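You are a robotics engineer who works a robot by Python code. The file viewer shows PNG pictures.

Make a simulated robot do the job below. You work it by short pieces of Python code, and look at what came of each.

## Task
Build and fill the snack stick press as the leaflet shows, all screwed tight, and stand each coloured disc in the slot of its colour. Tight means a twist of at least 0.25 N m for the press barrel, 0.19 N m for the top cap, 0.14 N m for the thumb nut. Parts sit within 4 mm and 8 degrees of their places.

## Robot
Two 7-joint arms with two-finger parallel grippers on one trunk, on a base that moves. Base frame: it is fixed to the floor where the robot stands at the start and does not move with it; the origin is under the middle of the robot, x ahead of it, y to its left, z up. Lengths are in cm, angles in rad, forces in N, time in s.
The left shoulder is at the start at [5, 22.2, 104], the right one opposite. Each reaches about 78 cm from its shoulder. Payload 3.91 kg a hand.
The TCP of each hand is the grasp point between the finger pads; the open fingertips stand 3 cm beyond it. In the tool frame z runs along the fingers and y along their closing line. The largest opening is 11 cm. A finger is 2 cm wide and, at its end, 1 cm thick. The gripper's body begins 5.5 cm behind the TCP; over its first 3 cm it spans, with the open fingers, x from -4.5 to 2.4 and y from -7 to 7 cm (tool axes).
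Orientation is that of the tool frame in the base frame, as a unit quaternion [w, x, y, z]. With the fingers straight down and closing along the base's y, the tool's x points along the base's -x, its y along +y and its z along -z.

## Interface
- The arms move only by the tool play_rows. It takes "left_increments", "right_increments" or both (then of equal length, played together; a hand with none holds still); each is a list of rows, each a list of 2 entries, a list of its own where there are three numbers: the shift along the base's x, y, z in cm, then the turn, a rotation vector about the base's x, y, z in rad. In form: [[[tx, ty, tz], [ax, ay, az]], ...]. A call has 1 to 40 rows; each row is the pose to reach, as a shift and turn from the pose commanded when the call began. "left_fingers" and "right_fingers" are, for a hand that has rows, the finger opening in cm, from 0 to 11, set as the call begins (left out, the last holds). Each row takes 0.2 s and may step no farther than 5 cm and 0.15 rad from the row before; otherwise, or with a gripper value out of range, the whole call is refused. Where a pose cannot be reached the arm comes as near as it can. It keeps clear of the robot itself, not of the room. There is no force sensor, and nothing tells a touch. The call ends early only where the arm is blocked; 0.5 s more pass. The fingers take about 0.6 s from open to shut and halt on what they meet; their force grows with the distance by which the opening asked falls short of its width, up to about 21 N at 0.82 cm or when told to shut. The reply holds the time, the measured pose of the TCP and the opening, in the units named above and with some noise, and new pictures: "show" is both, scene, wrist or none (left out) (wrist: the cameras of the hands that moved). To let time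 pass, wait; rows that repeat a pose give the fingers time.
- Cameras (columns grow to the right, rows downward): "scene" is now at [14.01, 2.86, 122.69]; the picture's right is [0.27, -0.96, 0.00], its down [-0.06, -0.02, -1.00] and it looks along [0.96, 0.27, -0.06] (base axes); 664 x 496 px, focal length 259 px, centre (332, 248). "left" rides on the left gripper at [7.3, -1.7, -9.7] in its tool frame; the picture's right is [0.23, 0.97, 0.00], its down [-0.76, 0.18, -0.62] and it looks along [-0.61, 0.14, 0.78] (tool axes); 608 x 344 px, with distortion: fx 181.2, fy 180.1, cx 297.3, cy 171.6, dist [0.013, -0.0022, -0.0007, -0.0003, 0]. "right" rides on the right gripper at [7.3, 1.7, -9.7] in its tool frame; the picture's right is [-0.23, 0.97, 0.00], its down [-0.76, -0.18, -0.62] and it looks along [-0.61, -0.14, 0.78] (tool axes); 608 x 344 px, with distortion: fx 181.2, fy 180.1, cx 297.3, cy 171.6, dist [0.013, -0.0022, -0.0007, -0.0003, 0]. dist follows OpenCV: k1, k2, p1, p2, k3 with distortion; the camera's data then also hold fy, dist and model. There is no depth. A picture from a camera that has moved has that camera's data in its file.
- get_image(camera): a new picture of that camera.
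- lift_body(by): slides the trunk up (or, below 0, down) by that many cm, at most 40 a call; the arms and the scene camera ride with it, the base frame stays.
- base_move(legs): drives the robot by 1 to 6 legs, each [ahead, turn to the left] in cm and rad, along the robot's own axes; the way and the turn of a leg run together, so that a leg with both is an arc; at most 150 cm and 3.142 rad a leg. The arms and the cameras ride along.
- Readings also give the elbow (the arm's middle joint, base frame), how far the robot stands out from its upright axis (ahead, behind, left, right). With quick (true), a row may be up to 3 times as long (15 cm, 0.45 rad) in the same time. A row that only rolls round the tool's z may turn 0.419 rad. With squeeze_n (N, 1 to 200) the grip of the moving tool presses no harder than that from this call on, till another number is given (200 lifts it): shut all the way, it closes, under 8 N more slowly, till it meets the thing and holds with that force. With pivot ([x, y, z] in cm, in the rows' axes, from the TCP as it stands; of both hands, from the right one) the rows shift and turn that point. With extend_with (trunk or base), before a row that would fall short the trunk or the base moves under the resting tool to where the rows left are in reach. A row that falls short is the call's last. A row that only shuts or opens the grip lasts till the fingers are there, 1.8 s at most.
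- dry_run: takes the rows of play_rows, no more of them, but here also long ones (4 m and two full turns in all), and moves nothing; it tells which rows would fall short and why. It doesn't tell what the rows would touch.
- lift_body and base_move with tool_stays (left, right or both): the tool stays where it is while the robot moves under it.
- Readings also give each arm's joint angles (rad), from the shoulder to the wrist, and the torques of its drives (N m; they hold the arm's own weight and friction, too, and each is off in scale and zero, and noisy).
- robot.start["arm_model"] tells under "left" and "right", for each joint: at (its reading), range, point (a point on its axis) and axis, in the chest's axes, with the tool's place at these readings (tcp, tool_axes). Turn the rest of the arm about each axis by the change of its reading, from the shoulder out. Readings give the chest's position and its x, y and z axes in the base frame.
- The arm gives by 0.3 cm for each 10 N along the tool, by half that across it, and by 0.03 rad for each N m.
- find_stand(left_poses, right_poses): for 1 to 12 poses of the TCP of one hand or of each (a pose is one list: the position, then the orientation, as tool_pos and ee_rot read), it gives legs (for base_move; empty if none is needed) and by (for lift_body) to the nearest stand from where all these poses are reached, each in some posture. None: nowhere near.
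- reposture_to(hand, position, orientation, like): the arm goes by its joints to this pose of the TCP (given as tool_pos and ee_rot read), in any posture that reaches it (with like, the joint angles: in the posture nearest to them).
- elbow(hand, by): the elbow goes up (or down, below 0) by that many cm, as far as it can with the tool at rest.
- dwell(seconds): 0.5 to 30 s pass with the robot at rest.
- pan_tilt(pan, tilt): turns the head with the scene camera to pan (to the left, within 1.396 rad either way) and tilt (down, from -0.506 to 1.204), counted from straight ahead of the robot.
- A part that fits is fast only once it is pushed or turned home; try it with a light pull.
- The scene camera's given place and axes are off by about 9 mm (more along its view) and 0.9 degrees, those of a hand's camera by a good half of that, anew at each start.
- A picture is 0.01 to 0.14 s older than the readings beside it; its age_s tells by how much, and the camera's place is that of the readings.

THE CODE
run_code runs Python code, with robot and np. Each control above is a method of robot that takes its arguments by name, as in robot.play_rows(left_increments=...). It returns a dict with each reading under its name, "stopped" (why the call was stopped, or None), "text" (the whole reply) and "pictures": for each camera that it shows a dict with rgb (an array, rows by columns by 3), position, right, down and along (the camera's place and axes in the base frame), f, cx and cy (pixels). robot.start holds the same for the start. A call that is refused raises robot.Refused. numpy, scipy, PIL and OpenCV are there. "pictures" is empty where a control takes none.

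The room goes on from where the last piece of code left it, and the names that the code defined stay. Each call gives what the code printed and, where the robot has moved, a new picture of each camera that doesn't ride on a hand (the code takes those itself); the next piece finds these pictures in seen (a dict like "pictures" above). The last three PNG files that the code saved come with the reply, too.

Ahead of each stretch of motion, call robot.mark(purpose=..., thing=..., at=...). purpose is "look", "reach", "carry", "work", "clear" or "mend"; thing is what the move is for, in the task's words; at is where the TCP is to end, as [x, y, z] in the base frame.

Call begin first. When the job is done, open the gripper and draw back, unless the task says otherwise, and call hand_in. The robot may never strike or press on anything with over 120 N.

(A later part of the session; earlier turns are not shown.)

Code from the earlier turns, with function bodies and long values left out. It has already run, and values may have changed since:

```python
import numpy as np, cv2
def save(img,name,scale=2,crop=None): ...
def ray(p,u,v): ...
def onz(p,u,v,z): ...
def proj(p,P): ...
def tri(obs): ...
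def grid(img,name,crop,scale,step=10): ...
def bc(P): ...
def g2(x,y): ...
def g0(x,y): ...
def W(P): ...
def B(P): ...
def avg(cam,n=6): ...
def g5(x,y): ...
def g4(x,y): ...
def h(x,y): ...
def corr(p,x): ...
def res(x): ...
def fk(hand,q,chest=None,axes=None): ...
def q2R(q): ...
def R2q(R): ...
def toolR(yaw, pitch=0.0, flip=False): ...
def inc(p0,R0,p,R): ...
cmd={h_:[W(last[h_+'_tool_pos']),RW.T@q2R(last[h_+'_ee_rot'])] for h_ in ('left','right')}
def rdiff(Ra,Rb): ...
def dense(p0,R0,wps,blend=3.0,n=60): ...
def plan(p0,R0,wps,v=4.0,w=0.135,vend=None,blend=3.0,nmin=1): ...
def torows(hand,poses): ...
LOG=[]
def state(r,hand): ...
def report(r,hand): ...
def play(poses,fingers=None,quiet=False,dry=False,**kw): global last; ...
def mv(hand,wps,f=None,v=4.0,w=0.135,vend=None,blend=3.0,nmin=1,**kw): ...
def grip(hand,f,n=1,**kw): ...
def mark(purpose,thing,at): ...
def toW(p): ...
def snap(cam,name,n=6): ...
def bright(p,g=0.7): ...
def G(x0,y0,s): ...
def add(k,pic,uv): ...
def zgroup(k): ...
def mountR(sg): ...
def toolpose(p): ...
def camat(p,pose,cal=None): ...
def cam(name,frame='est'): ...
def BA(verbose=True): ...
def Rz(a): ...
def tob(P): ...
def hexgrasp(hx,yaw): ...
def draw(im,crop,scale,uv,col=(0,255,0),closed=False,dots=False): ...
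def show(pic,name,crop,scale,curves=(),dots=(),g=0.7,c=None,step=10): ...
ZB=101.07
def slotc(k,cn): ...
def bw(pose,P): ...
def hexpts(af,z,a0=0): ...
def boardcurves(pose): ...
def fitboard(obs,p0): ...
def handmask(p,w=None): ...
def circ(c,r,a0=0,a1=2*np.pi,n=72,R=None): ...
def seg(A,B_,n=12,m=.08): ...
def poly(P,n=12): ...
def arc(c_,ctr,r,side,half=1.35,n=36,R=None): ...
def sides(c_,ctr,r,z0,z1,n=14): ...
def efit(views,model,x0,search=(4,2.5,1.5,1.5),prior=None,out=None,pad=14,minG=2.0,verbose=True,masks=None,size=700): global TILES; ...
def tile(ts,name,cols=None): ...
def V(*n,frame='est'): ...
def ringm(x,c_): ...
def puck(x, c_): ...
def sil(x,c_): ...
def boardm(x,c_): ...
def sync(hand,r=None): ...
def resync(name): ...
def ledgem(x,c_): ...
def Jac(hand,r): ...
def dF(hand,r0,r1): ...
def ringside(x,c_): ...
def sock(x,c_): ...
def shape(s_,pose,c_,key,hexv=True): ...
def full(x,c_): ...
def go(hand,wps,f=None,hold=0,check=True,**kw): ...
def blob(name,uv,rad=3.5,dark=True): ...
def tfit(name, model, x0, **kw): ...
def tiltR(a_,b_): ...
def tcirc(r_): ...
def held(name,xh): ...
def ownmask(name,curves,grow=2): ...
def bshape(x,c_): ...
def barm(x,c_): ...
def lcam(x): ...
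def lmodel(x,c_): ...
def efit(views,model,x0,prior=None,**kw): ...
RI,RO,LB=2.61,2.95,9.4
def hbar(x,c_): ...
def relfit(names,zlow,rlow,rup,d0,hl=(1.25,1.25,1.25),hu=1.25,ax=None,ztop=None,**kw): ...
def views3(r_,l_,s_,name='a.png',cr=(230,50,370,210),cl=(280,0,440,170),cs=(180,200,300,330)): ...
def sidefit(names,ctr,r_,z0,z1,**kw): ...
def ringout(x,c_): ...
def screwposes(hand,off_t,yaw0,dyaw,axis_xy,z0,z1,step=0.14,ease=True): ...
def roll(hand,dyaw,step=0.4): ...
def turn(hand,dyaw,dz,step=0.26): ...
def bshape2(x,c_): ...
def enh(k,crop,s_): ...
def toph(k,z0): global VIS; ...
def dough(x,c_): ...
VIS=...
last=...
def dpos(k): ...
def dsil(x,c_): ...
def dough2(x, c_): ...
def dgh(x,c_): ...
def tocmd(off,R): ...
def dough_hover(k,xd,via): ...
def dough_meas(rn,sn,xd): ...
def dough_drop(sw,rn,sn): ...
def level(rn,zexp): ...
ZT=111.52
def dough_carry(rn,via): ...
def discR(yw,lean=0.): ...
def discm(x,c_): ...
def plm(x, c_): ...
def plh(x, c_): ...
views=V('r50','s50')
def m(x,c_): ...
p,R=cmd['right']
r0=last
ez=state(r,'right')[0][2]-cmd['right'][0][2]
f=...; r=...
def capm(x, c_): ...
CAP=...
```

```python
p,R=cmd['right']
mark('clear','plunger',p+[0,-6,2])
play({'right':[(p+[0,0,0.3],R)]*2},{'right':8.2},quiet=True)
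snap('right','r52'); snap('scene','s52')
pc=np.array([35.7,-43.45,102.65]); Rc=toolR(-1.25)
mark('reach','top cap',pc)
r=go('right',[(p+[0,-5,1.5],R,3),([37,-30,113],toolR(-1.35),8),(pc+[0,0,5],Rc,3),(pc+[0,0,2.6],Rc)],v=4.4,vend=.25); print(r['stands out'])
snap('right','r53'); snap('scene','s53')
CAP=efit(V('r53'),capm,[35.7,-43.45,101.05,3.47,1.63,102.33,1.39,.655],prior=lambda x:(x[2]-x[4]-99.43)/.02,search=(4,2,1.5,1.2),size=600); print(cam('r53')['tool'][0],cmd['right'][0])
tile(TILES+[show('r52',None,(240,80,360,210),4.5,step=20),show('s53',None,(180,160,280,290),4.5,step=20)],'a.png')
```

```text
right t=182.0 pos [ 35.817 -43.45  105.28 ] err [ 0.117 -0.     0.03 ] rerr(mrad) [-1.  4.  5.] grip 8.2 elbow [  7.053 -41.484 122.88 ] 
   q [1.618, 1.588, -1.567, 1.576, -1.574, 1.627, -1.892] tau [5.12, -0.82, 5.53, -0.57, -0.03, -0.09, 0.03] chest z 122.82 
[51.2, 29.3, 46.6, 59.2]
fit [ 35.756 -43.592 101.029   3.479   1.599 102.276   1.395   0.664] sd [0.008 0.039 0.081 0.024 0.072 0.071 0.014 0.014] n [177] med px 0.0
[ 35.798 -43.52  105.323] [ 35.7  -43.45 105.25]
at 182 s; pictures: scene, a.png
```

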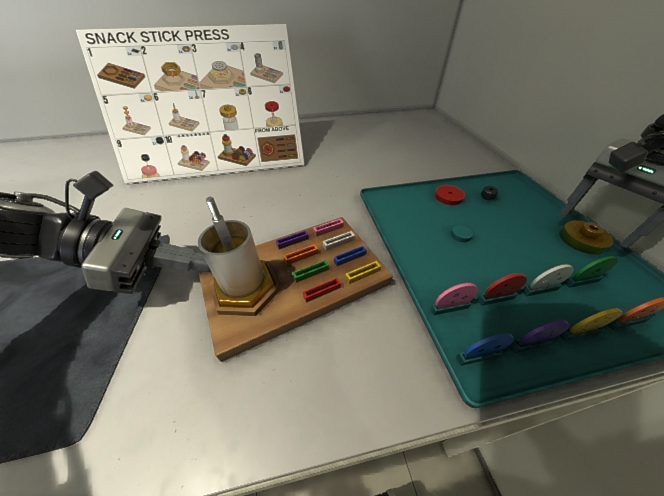

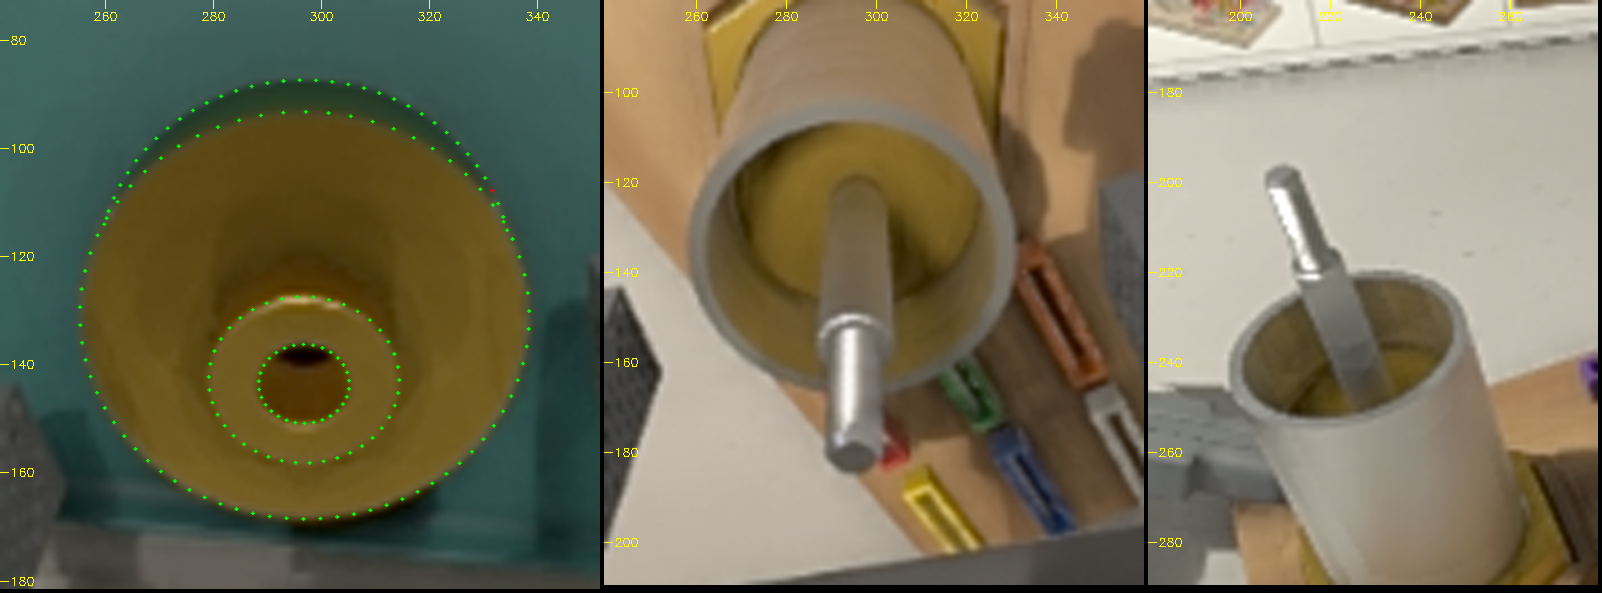

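```python
views=V('r52','s53')
for i,(k,c_) in enumerate(views): c_['i']=i
def m(x,c_):
    i=c_['i']; lo=np.array([x[6+2*i],x[7+2*i],ZT]); tip=lo+x[:3]; sh=lo+[x[0]*.8,x[1]*.8,x[3]]
    return [circ(lo,RI),arc(c_,lo,RO,'near',1.6),sides(c_,tip,x[4],sh[2]+.5,tip[2]-.3,14),sides(c_,sh,x[5],ZT+.3,sh[2]-.2,14),arc(c_,tip-[0,0,.05],x[4]-.03,'far',1.2,10),arc(c_,sh,x[5],'near',1.2,10)]
ROD=efit(views,m,[0,0,5.05,2.65,.385,.55,37.9,15.1,37.88,15.1],search=(2,1.5,1.2),size=500); T=list(TILES)
pc=cmd['right'][0]+[-0.04,-0.07,-2.66]
go('right',[(pc,Rc)],v=1.6,quiet=True)
r=grip('right',0,squeeze_n=200); snap('right','r54')
def caph(x,c_): 
    R=tiltR(x[3],x[4]); c0_=np.array(x[:3]); up=R[:,2]
    return [circ(c0_,3.478,R=R),arc(c_,c0_-1.61*up,3.478,'near',1.0,R=R),circ(c0_+1.255*up,1.393,n=40,R=R),circ(c0_+1.255*up,.66,n=30,R=R)]
xc=tfit('r54',caph,[0,0,-1.63,0,0],search=(3,2,1.5,1.2),size=500); T+=TILES; tile(T,'a.png')
```

```text
fit [ 0.11  -0.005  5.203  2.587  0.351  0.607 37.831 15.159 37.892 15.075] sd [0.017 0.018 0.027 0.047 0.015 0.01  0.01  0.01  0.018 0.014] n [163, 170] med px 0.13
right t=184.0 pos [ 35.508 -43.464 102.67 ] err [-0.152  0.056  0.08 ] rerr(mrad) [-3.  6.  5.] grip 6.9 elbow [  7.013 -41.425 122.49 ] 
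   q [1.564, 1.595, -1.6, 1.58, -1.574, 1.539, -1.894] tau [4.58, 0.8, 4.99, -0.48, 0.07, 0.1, -0.02] chest z 122.82 
fit [-0.057  0.021 -1.636 -0.006  0.003] sd [0.013 0.009 0.024 0.006 0.005] n [157] med px 0.1
at 184 s; pictures: scene, a.png
```

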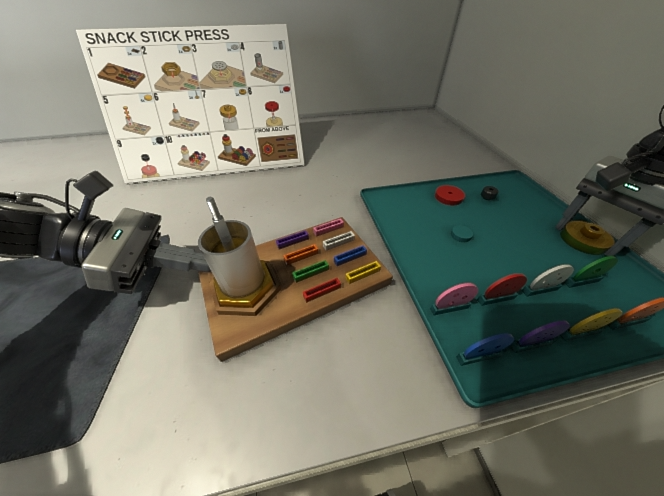

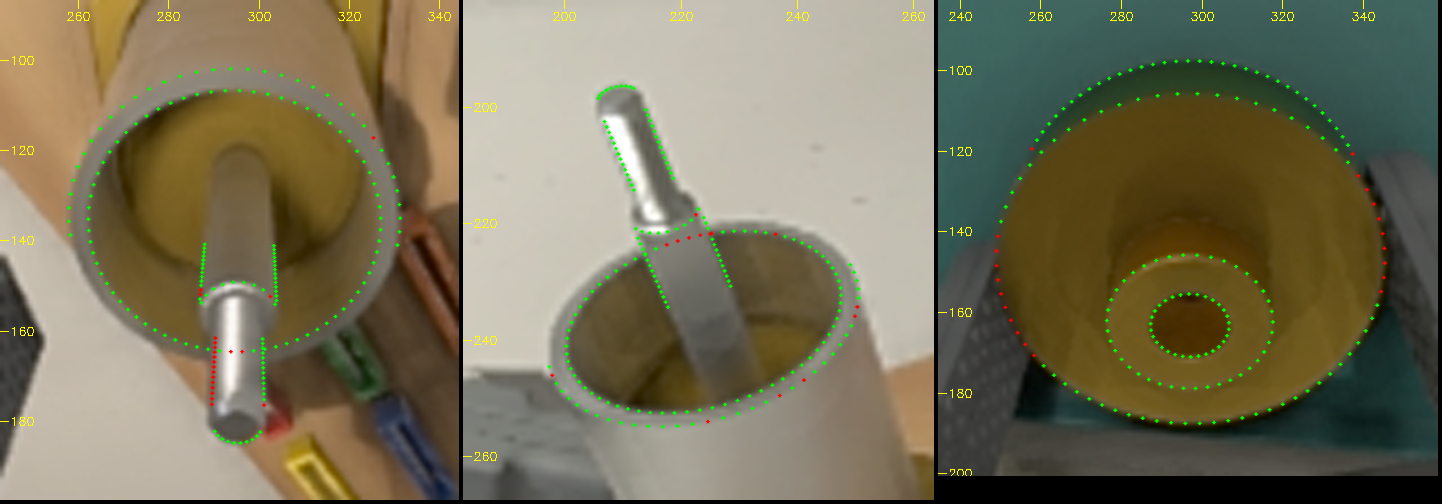

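```python
Rs=toolR(1.15); o=tocmd([xc[0],xc[1],0],Rs); ph=np.array([37.95-o[0],15.13-o[1],118.2])
mark('carry','top cap',ph)
r=go('right',[(pc+[0,0.5,9],toolR(-1.2),5),([37.5,-8,120.5],toolR(0.35),10),(ph+[0,0,3.2],Rs,1.0),(ph,Rs)],v=4.2,w=.14,vend=.12); dF('right',LOG[-1],r)
snap('right','r55'); snap('scene','s55')
xc=tfit('r55',caph,xc,search=(2,1.5,1.2),size=600); T=list(TILES)
tile(T+[show('r55',None,(230,50,370,210),4,step=20),show('s55',None,(160,150,280,290),4.5,step=20)],'a.png')
```

```text
right t=189.5 pos [ 38.09   15.145 118.28 ] err [0.182 0.059 0.08 ] rerr(mrad) [4. 1. 1.] grip 6.9 elbow [ 33.575 -13.113 131.7  ] 
   q [1.862, 0.122, -1.433, 1.541, -1.281, 1.744, -2.81] tau [12.37, 0.99, 5.73, -1.97, 0.05, 0.03, 0.0] chest z 122.83 
   force by hand (N) [0. 0. 0.] torque [0. 0. 0.]
fit [-0.076  0.018 -1.663 -0.013 -0.007] sd [0.017 0.012 0.031 0.007 0.006] n [148] med px 0.16
at 189 s; pictures: scene, a.png
```

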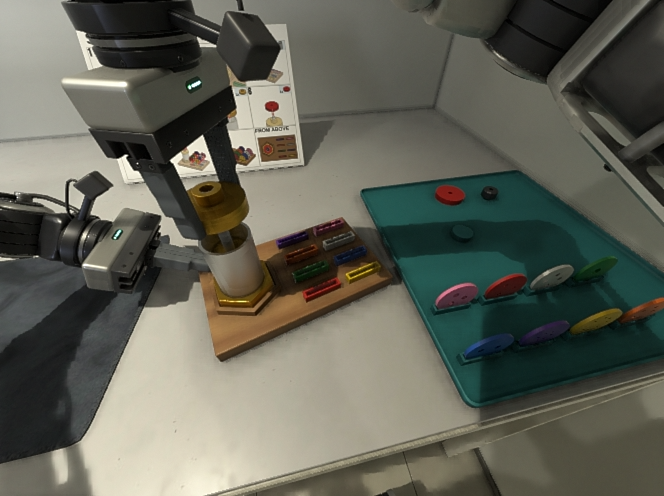

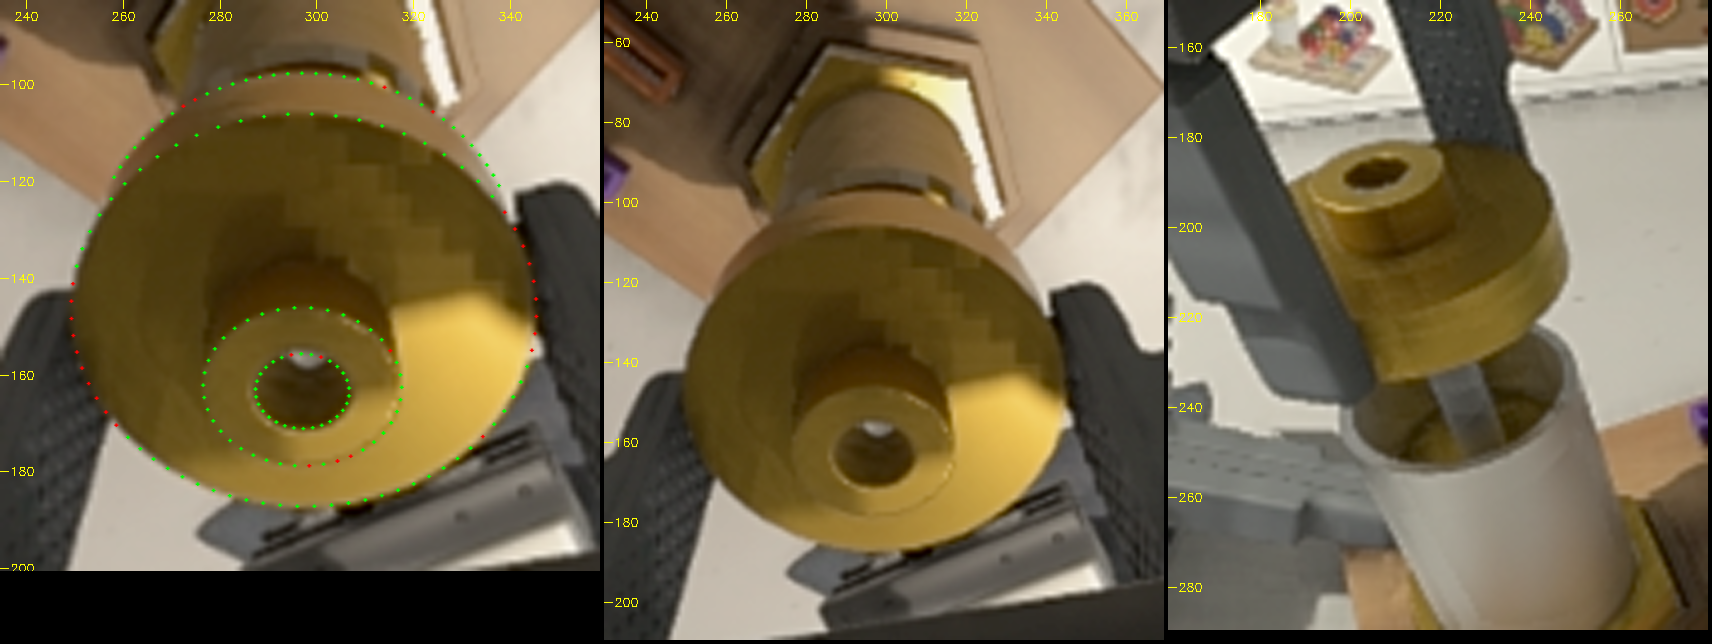

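```python
def caprel(rn,sn,dz,**kw):
    views=V(rn,sn)
    for i,(k,c_) in enumerate(views): c_['i']=i
    def m(x,c_):
        i=c_['i']; lo=np.array([x[3+2*i],x[4+2*i],ZT]); c0_=lo+x[:3]
        L_=[arc(c_,c0_-[0,0,1.61],3.478,'near',1.0),circ(c0_+[0,0,1.255],1.393,n=40),circ(c0_+[0,0,1.255],.66,n=20),arc(c_,c0_,3.478,'near',1.0)]
        if i==0: L_+=[arc(c_,c0_,3.478,'far',1.2),arc(c_,[*lo[:2],103.5],RO,'near',1.2)]+([arc(c_,lo,RO,'near',.55,16)] if dz>4.5 else [])
        else: L_+=[sides(c_,lo,RO,ZT-5.5,ZT-1.5,20),arc(c_,[*lo[:2],103.5],RO,'near',1.2)]+([arc(c_,lo,RI,'near',1.2)] if dz>3 else [])
        return L_
    return efit(views,m,[0,0,dz,37.88,15.13,37.88,15.1],search=(2.5,1.5,1.2),size=700,**kw)
xr=caprel('r55','s55',5.1,out='a.png')
```

```text
fit [ 0.163 -0.103  5.082 37.962 15.297 37.827 15.094] sd [0.033 0.018 0.027 0.029 0.018 0.032 0.014] n [199, 208] med px 0.22
at 189 s; pictures: a.png
```

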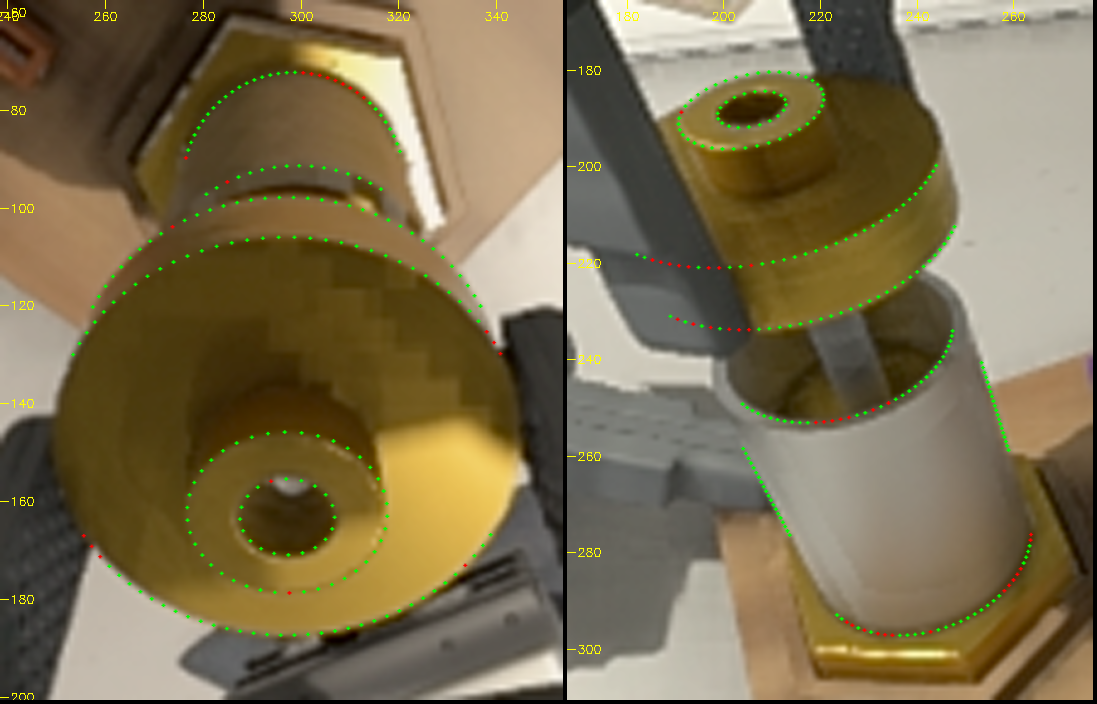

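```python
p,R=cmd['right']; r0=last; p1=p+[-0.08,0.07,0]
r=mv('right',[(p1+[0,0,-.8],R,.3),(p1+[0,0,-2.45],R)],v=0.9); f=dF('right',r0,r)
ez=state(r,'right')[0][2]-cmd['right'][0][2]
snap('right','r56'); snap('scene','s56')
xr=caprel('r56','s56',2.65+ez-.08,out='a.png')
```

```text
right t=190.8 pos [ 37.808  15.142 116.36 ] err [-0.02  -0.014  0.61 ] rerr(mrad) [ 6. -4.  1.] grip 6.9 elbow [ 34.034 -13.129 130.16 ] 
   q [1.829, 0.129, -1.454, 1.583, -1.314, 1.709, -2.787] tau [9.59, 0.96, 3.29, -0.86, 0.16, -0.02, 0.0] chest z 122.85 
   force by hand (N) [-0.9 -0.8 -8.7] torque [ 0.19 -0.07  0.  ]
fit [ 0.043 -0.01   3.129 37.809 15.175 37.731 15.071] sd [0.029 0.024 0.025 0.025 0.024 0.029 0.017] n [183, 190] med px 0.21
at 191 s; pictures: scene, a.png
```

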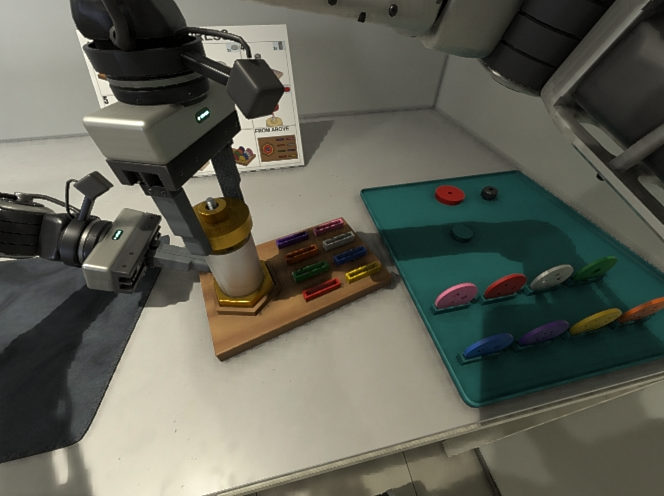

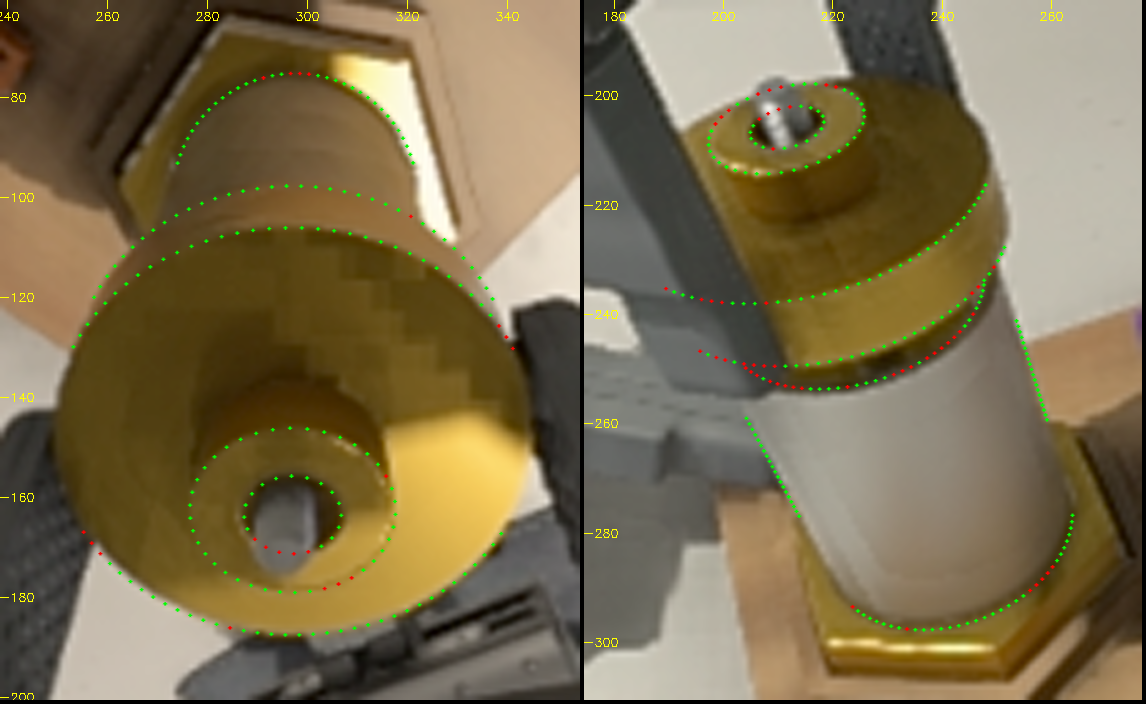

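```python
hc=[np.array([xr[3+2*i]+xr[0],xr[4+2*i]+xr[1],ZT+xr[2]+1.255]) for i in range(2)]
def rodc(h): return [circ(h,.66)[0],circ(h,.385)[0],circ([h[0],h[1],116.68],.385)[0]]
tile([show('r56',None,(280,148,315,183),20,rodc(hc[0])),show('s56',None,(196,190,228,222),22,rodc(hc[1])),show('r56',None,(280,148,315,183),20),show('s56',None,(196,190,228,222),22)],'a.png',2); print(hc)
```

```text
[array([ 37.851,  15.165, 115.904]), array([ 37.773,  15.061, 115.904])]
at 191 s; pictures: a.png
```

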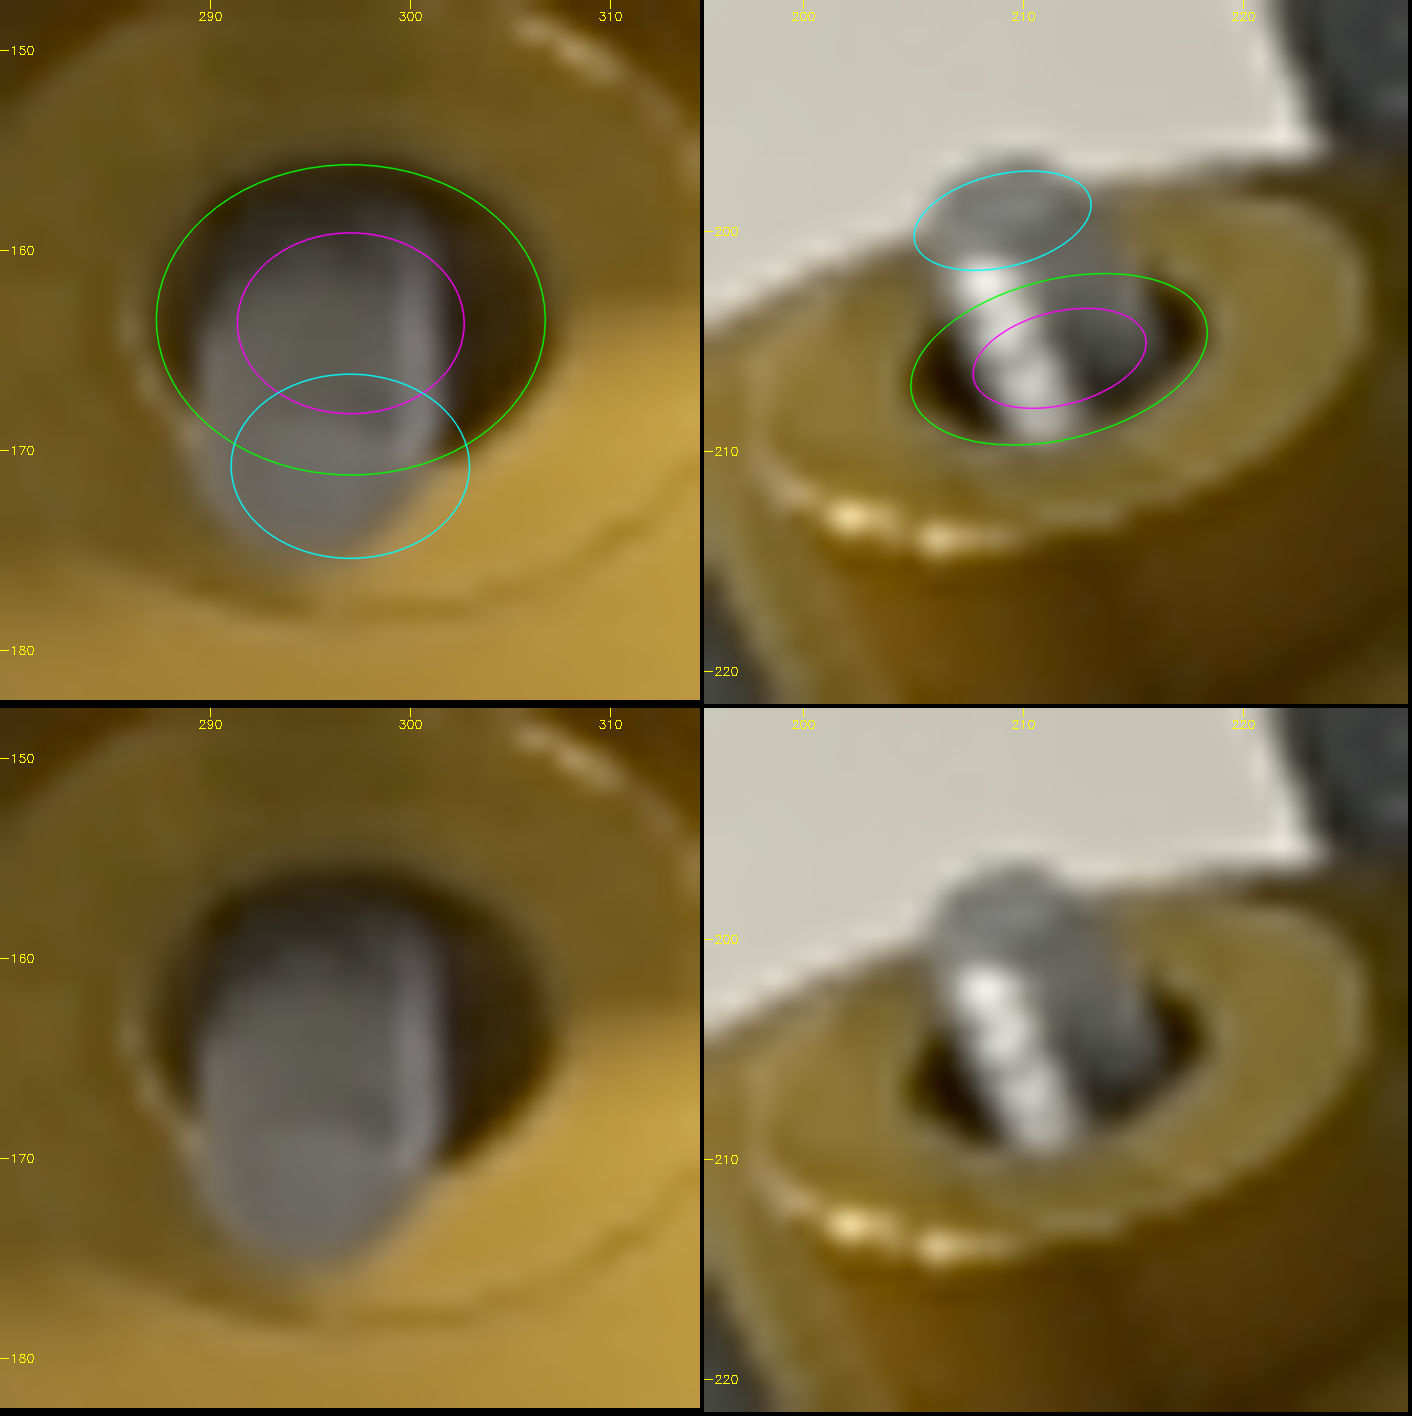

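```python
p,R=cmd['right']; p1=p+[0.17,0.0,0]
mark('mend','top cap, caught on the rod',p1)
r=play({'right':[(p+[0.05,0,.4],R),(p1+[0,0,.62],R),(p1+[0,0,.5],R),(p1+[0,0,.25],R),(p1,R)]}); f=dF('right',r0,r)
ez=state(r,'right')[0][2]-cmd['right'][0][2]
snap('right','r57'); snap('scene','s57')
xr=caprel('r57','s57',2.65+ez-.08,out='a.png')
```

```text
right t=193.0 pos [ 37.957  15.243 115.85 ] err [-0.04   0.087  0.1  ] rerr(mrad) [2. 1. 1.] grip 6.9 elbow [ 34.057 -13.019 130.2  ] 
   q [1.82, 0.129, -1.461, 1.578, -1.318, 1.705, -2.794] tau [12.2, 1.88, 5.78, -1.64, 0.01, -0.03, 0.02] chest z 122.83 
   force by hand (N) [-0.2 -1.  -0.3] torque [ 0.22 -0.07 -0.02]
fit [ 0.051 -0.05   2.601 37.946 15.337 38.025 15.151] sd [0.056 0.024 0.032 0.052 0.021 0.039 0.018] n [179, 167] med px 0.21
at 193 s; pictures: scene, a.png
```

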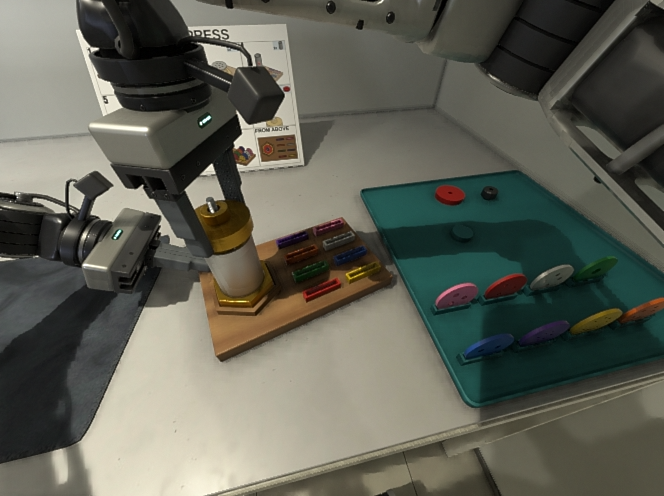

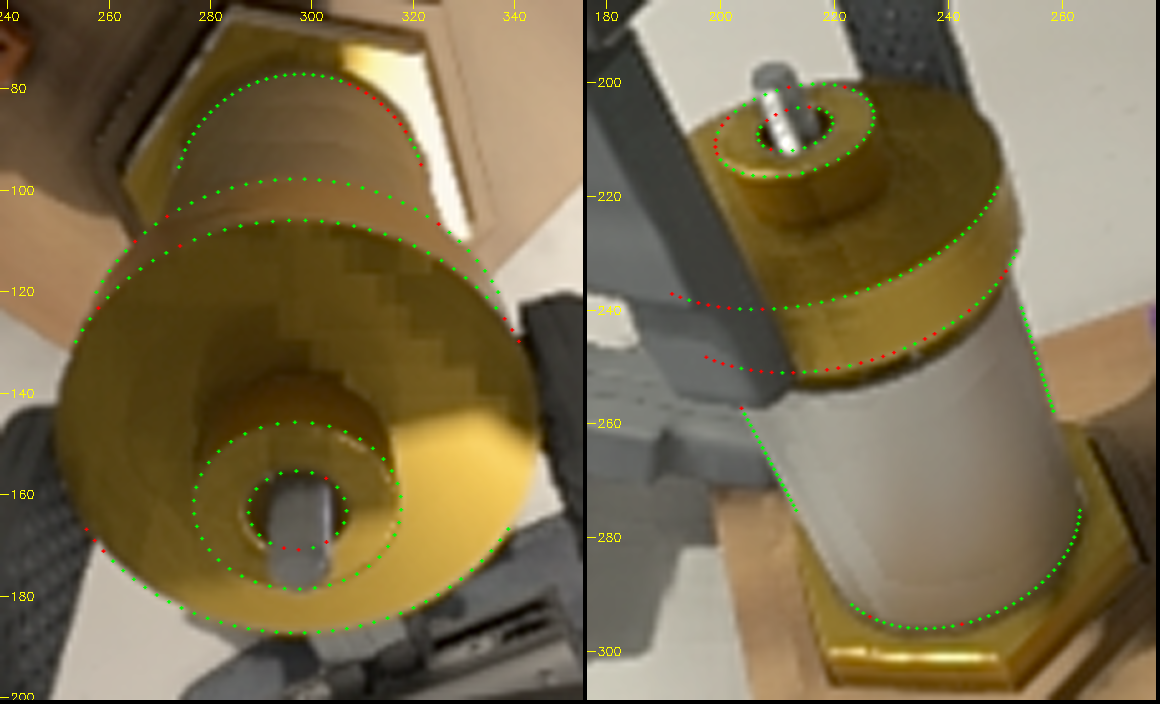

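```python
p,R=cmd['right']; p1=p+[-0.12,0.0,0]
mark('carry','top cap',p1+[0,0,-1.6])
r=mv('right',[(p1+[0,0,-.5],R,.2),(p1+[0,0,-1.45],R)],v=0.6); f=dF('right',r0,r)
ez=state(r,'right')[0][2]-cmd['right'][0][2]
snap('right','r58'); snap('scene','s58')
xr=caprel('r58','s58',1.15+ez-.1,out='a.png')
```

```text
right t=194.2 pos [ 37.839  15.14  114.32 ] err [-0.038 -0.016  0.02 ] rerr(mrad) [0. 0. 1.] grip 6.9 elbow [ 34.416 -13.382 129.37 ] 
   q [1.796, 0.133, -1.478, 1.6, -1.342, 1.682, -2.782] tau [12.82, 0.69, 5.77, -1.45, -0.09, -0.16, 0.03] chest z 122.83 
   force by hand (N) [-0.6  0.9 -0.3] torque [ 0.01 -0.25 -0.03]
fit [-0.035 -0.061  1.059 37.973 15.267 38.073 15.157] sd [0.045 0.022 0.03  0.041 0.019 0.031 0.019] n [177, 165] med px 0.19
at 194 s; pictures: scene, a.png
```

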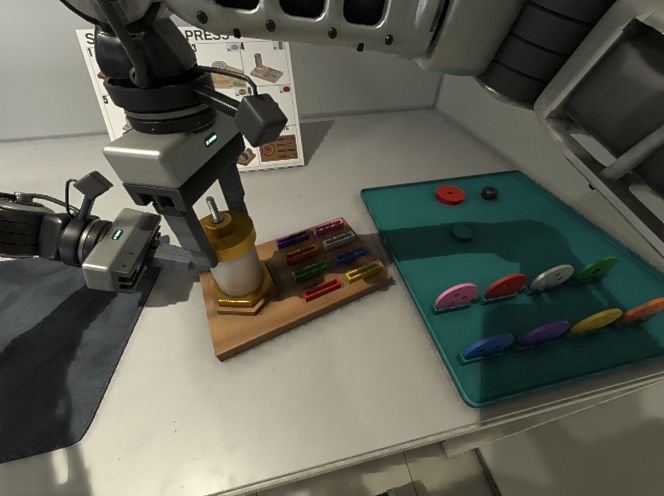

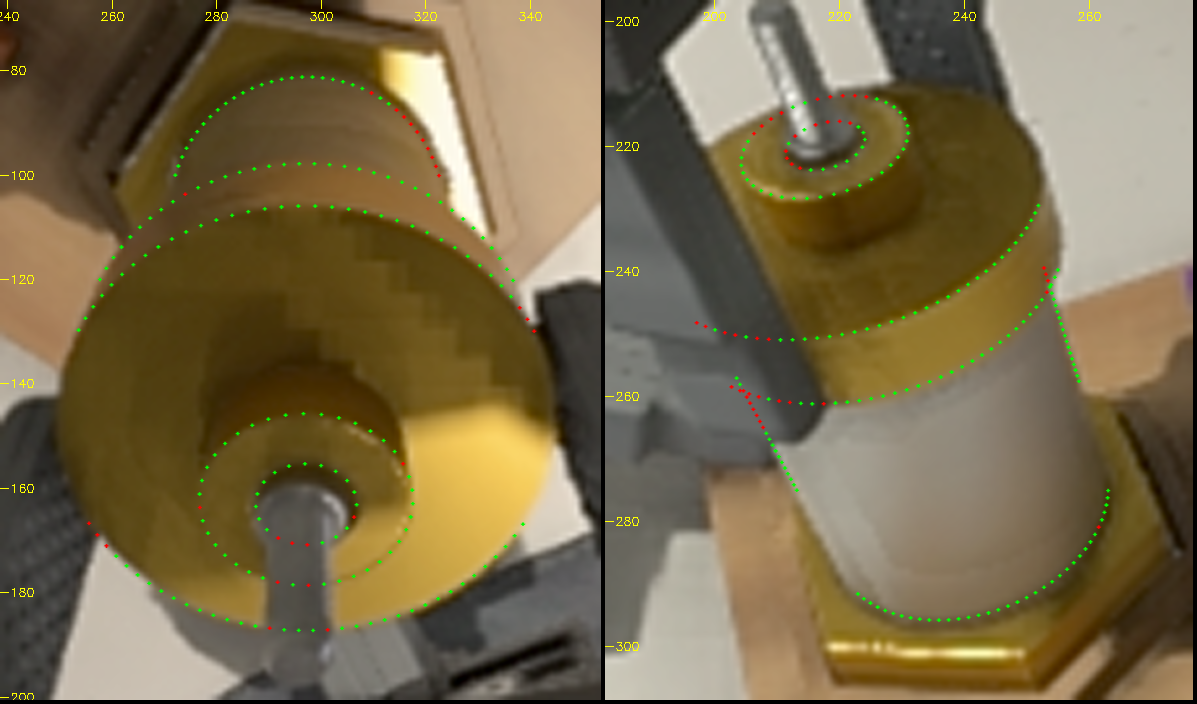

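```python
p,R=cmd['right']; offc=np.array([-0.07,0.02]); d=R@np.array([offc[0],-offc[1],0]); axc=p[:2]+d[:2]+[0.0,0.02]; z=p[2]; rfree=last
mark('work','top cap',[*axc,z-.6])
ps=screwposes('right',offc,1.15,-1.6,axc,z-.2,z-.42)
r=play({'right':ps},squeeze_n=12); dF('right',rfree,r)
def caph_z(rn):
    global VIS
    VIS={}; c_=cam(rn); xb_=efit([(rn,c_)],bshape2,[37.9,15.15,.24,.18],search=(3,2,1.5),verbose=False)
    x_=tfit(rn,caph,xc,search=(3,2,1.5,1.2),verbose=False); h=held(rn,x_); print(rn,'board',xb_,'cap in hand',x_,'cap top over board',round(h[2]-ZB-xb_[3],3),h); return x_
snap('right','r59'); snap('scene','s59'); caph_z('r58'); caph_z('r59')
tile([show('r59',None,(230,50,370,210),4,step=20),show('s59',None,(160,170,280,310),4.5,step=20)],'a.png')
```

```text
right t=197.2 pos [ 37.751  15.295 114.23 ] err [-0.119  0.015  0.35 ] rerr(mrad) [-4.  2.  3.] grip 6.95 elbow [ 33.464 -13.014 132.44 ] 
   q [1.913, 0.129, -1.609, 1.593, -1.23, 1.574, -1.22] tau [10.41, 0.74, 3.68, -2.13, -0.24, -0.49, 0.02] chest z 122.58 
   force by hand (N) [ 3.2  1.1 -6.7] torque [ 0.1   0.39 -0.  ]
r58 board [37.916 15.148  0.243  0.211] cap in hand [-0.089  0.028 -1.696 -0.007 -0.003] cap top over board 11.315 [ 37.935  15.2   112.596]
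r59 board [37.851 15.177  0.239  0.315] cap in hand [-0.087  0.027 -1.717 -0.    -0.006] cap top over board 11.139 [ 37.856  15.177 112.524]
at 197 s; pictures: scene, a.png
```

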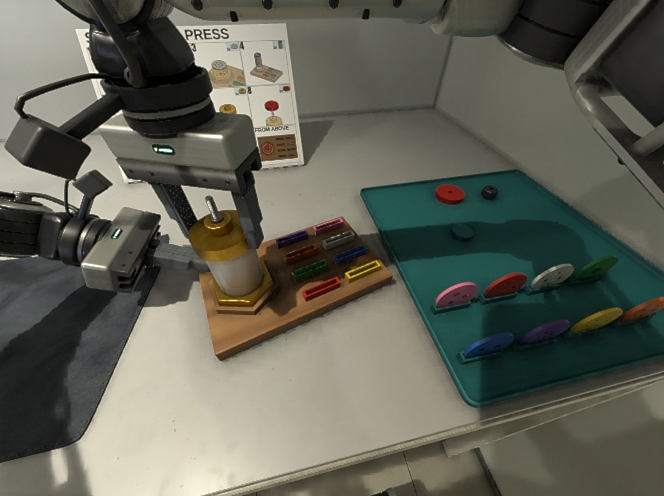

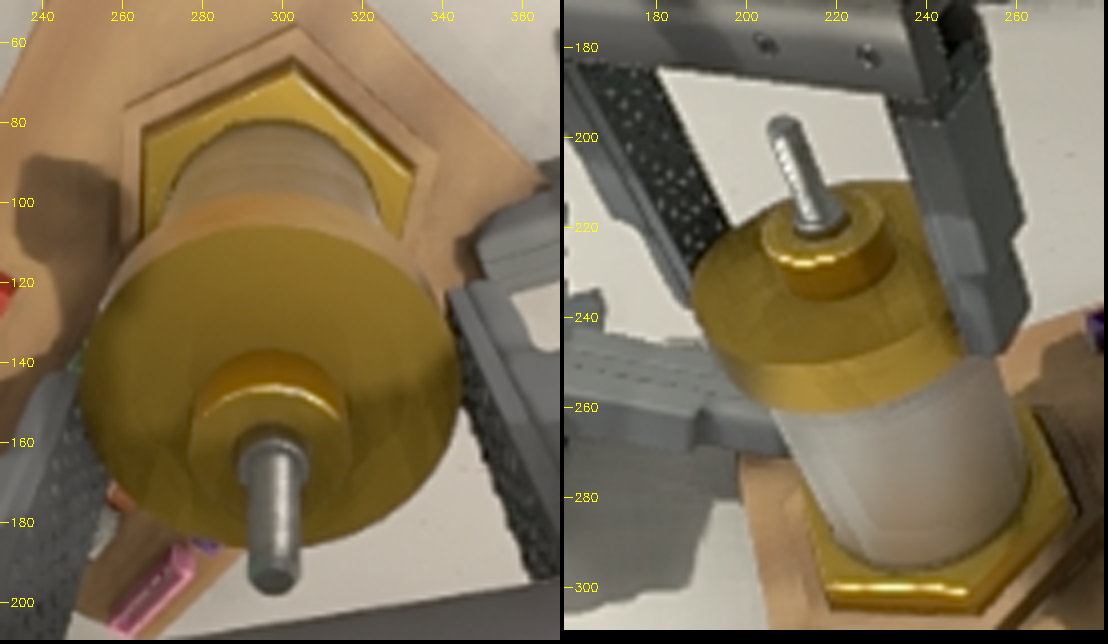

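```python
r=play({'right':turn('right',-4.05,-0.08,0.3)},squeeze_n=11); dF('right',rfree,r)
snap('right','r60'); snap('scene','s60'); caph_z('r60')
tile([show('r60',None,(230,50,370,210),4,step=20),show('s60',None,(160,170,280,310),4.5,step=20)],'a.png')
```

```text
right t=200.7 pos [ 37.761  15.161 114.08 ] err [-0.109 -0.119  0.28 ] rerr(mrad) [-3.  3. -3.] grip 6.95 elbow [ 26.547  -8.849 143.35 ] 
   q [2.37, -0.017, -2.143, 1.6, -0.686, 1.152, 2.545] tau [9.66, 2.74, 2.54, -4.43, -0.1, -0.59, 0.06] chest z 122.83 
   force by hand (N) [ 9.7 -0.9 -3.4] torque [ 0.5   1.42 -0.09]
r60 board [37.773 15.45   0.237  0.247] cap in hand [-0.101  0.02  -1.602  0.     0.001] cap top over board 11.096 [ 37.788  15.255 112.413]
at 201 s; pictures: scene, a.png
```

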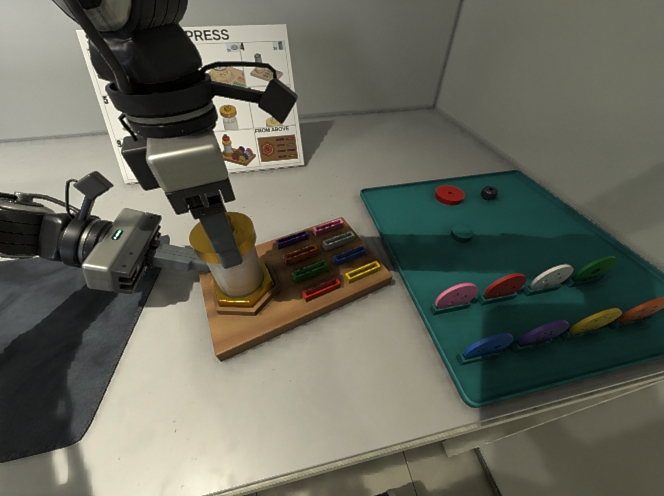

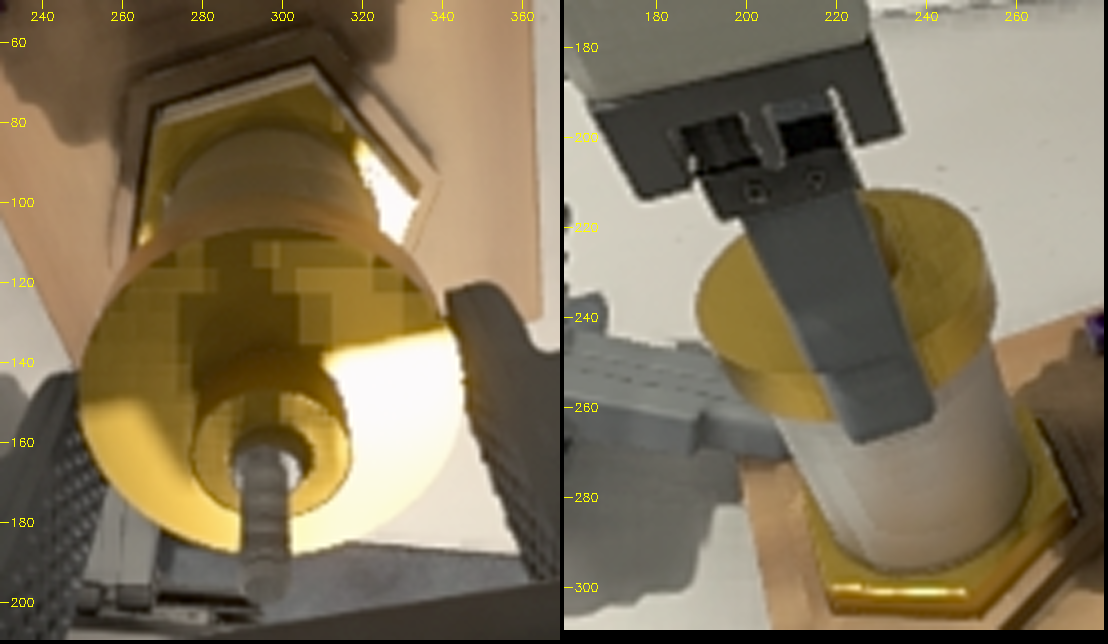

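```python
def yawof(R): return np.arctan2(-R[1,0],-R[0,0])
def stroke(openw,centre,back,parts,dz,sq,thr,step=0.3):
    p,R=cmd['right']
    play({'right':[(np.array(centre,float),R)]*(1 if np.allclose(centre,p) else 2)},{'right':openw},quiet=True)
    play({'right':roll('right',back)},quiet=True)
    grip('right',0,squeeze_n=sq,quiet=True)
    for a_ in parts:
        r=play({'right':turn('right',-a_,dz*a_/sum(parts),step)})
        if r['right_joint torques'][6]>thr: return True
    return False
t=stroke(8.0,[37.9,15.17,113.9],5.6,[2.8,2.8],-0.24,11,0.17)
snap('right','r61'); snap('scene','s61'); caph_z('r61'); print(t)
tile([show('r61',None,(230,50,370,210),4,step=20),show('s61',None,(160,170,280,310),4.5,step=20)],'a.png')
```

```text
right t=208.0 pos [ 37.931  15.232 113.88 ] err [0.031 0.062 0.1  ] rerr(mrad) [-3.  1. -2.] grip 6.96 elbow [ 32.544 -13.123 134.71 ] 
   q [1.998, 0.124, -1.721, 1.6, -1.145, 1.477, -0.002] tau [12.02, 1.5, 5.43, -3.59, -0.28, -0.27, -0.01] chest z 122.69 
right t=210.5 pos [ 37.96   15.199 113.74 ] err [0.06  0.029 0.08 ] rerr(mrad) [ 7. -2.  0.] grip 6.96 elbow [ 27.091  -9.526 142.98 ] 
   q [2.346, 0.0, -2.122, 1.609, -0.726, 1.152, 2.569] tau [11.07, 4.03, 3.03, -4.4, -0.22, -0.02, 0.06] chest z 122.75 
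r61 board [38.045 14.818  0.237  0.262] cap in hand [-0.003  0.028 -1.43  -0.004 -0.003] cap top over board 10.921 [ 37.973  15.2   112.253]
False
at 210 s; pictures: scene, a.png
```

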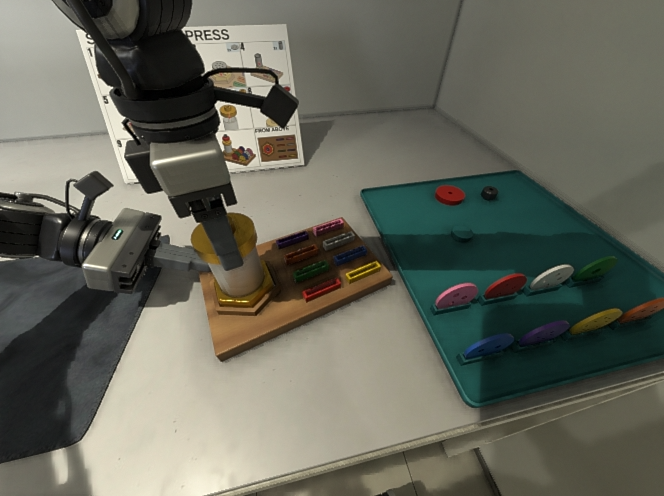

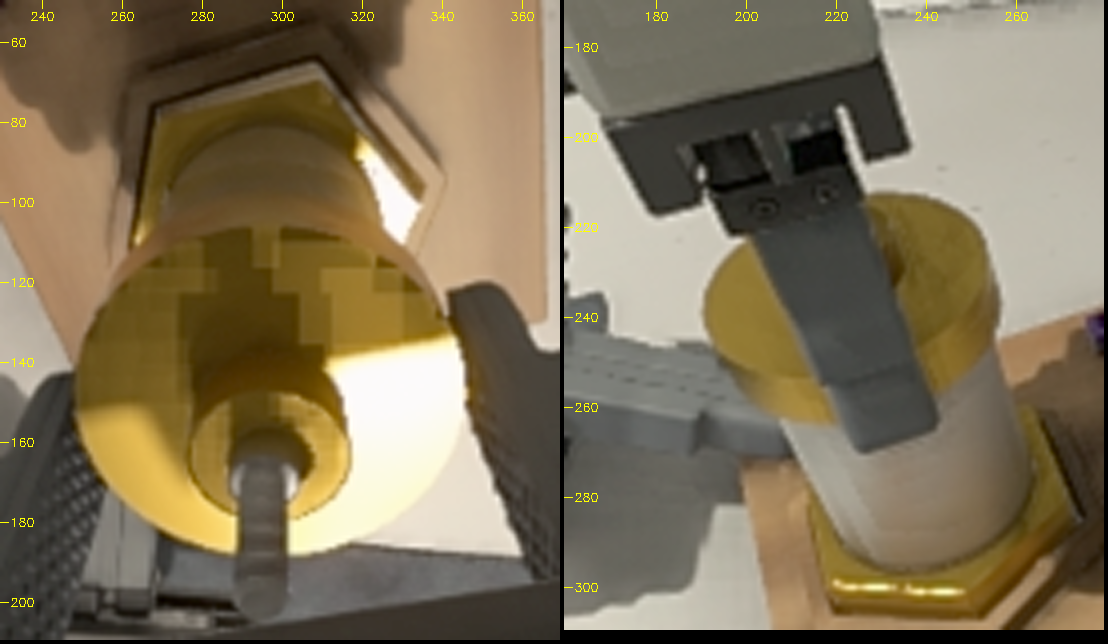

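```python
t=stroke(8.0,cmd['right'][0],5.6,[2.8,2.8],-0.17,11,0.17)
snap('right','r62'); snap('scene','s62'); caph_z('r62'); print(t)
tile([show('r62',None,(230,50,370,210),4,step=20),show('s62',None,(160,170,280,310),4.5,step=20)],'a.png')
```

```text
right t=217.7 pos [ 38.014  15.198 113.55 ] err [ 0.114  0.028 -0.025] rerr(mrad) [-3.  1. -6.] grip 6.96 elbow [ 32.623 -12.983 134.58 ] 
   q [1.984, 0.122, -1.716, 1.604, -1.161, 1.478, 0.009] tau [11.9, 0.79, 5.66, -2.59, 0.25, -0.47, 0.06] chest z 122.95 
right t=220.2 pos [ 37.959  15.221 113.67 ] err [0.059 0.051 0.18 ] rerr(mrad) [-2. -4. -4.] grip 6.96 elbow [ 27.49   -9.582 142.64 ] 
   q [2.337, 0.0, -2.112, 1.607, -0.742, 1.164, 2.581] tau [10.9, 2.92, 4.22, -4.49, 0.42, -0.4, 0.04] chest z 122.68 
r62 board [37.913 15.286  0.237  0.312] cap in hand [-0.07   0.022 -1.46   0.    -0.   ] cap top over board 10.75 [ 37.905  15.25  112.132]
False
at 220 s; pictures: scene, a.png
```

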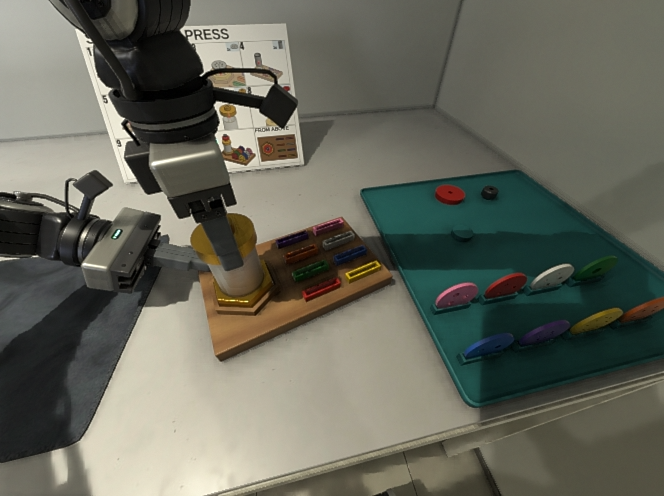

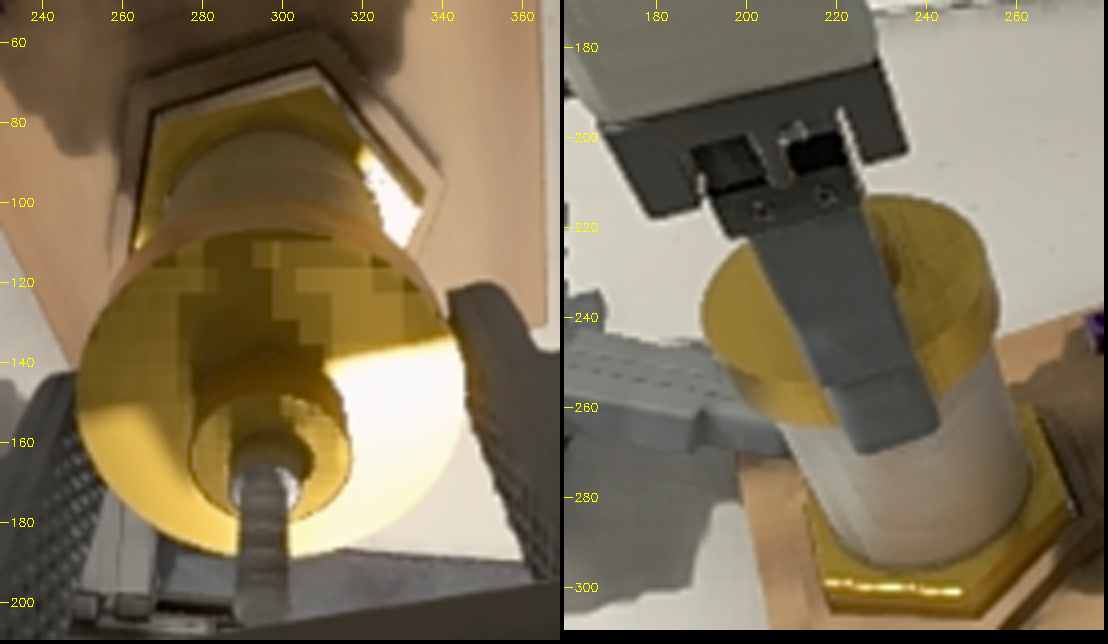

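```python
t=stroke(8.0,cmd['right'][0],5.4,[1.8,1.8,1.8],-0.15,11,0.17)
snap('right','r63'); snap('scene','s63'); caph_z('r63'); print(t)
tile([show('r63',None,(230,50,370,210),4,step=20),show('s63',None,(160,170,280,310),4.5,step=20)],'a.png')
```

```text
right t=227.4 pos [ 37.81   15.044 113.53 ] err [-0.09  -0.126  0.09 ] rerr(mrad) [-3.  2.  6.] grip 6.96 elbow [ 33.315 -13.115 132.93 ] 
   q [1.922, 0.131, -1.644, 1.604, -1.222, 1.539, -0.777] tau [12.08, 0.71, 5.75, -2.68, 0.18, -0.47, 0.25] chest z 122.61 
r63 board [37.76  15.198  0.236  0.297] cap in hand [-0.069  0.028 -1.478  0.001 -0.007] cap top over board 10.633 [ 37.833  15.029 112.   ]
True
at 227 s; pictures: scene, a.png
```

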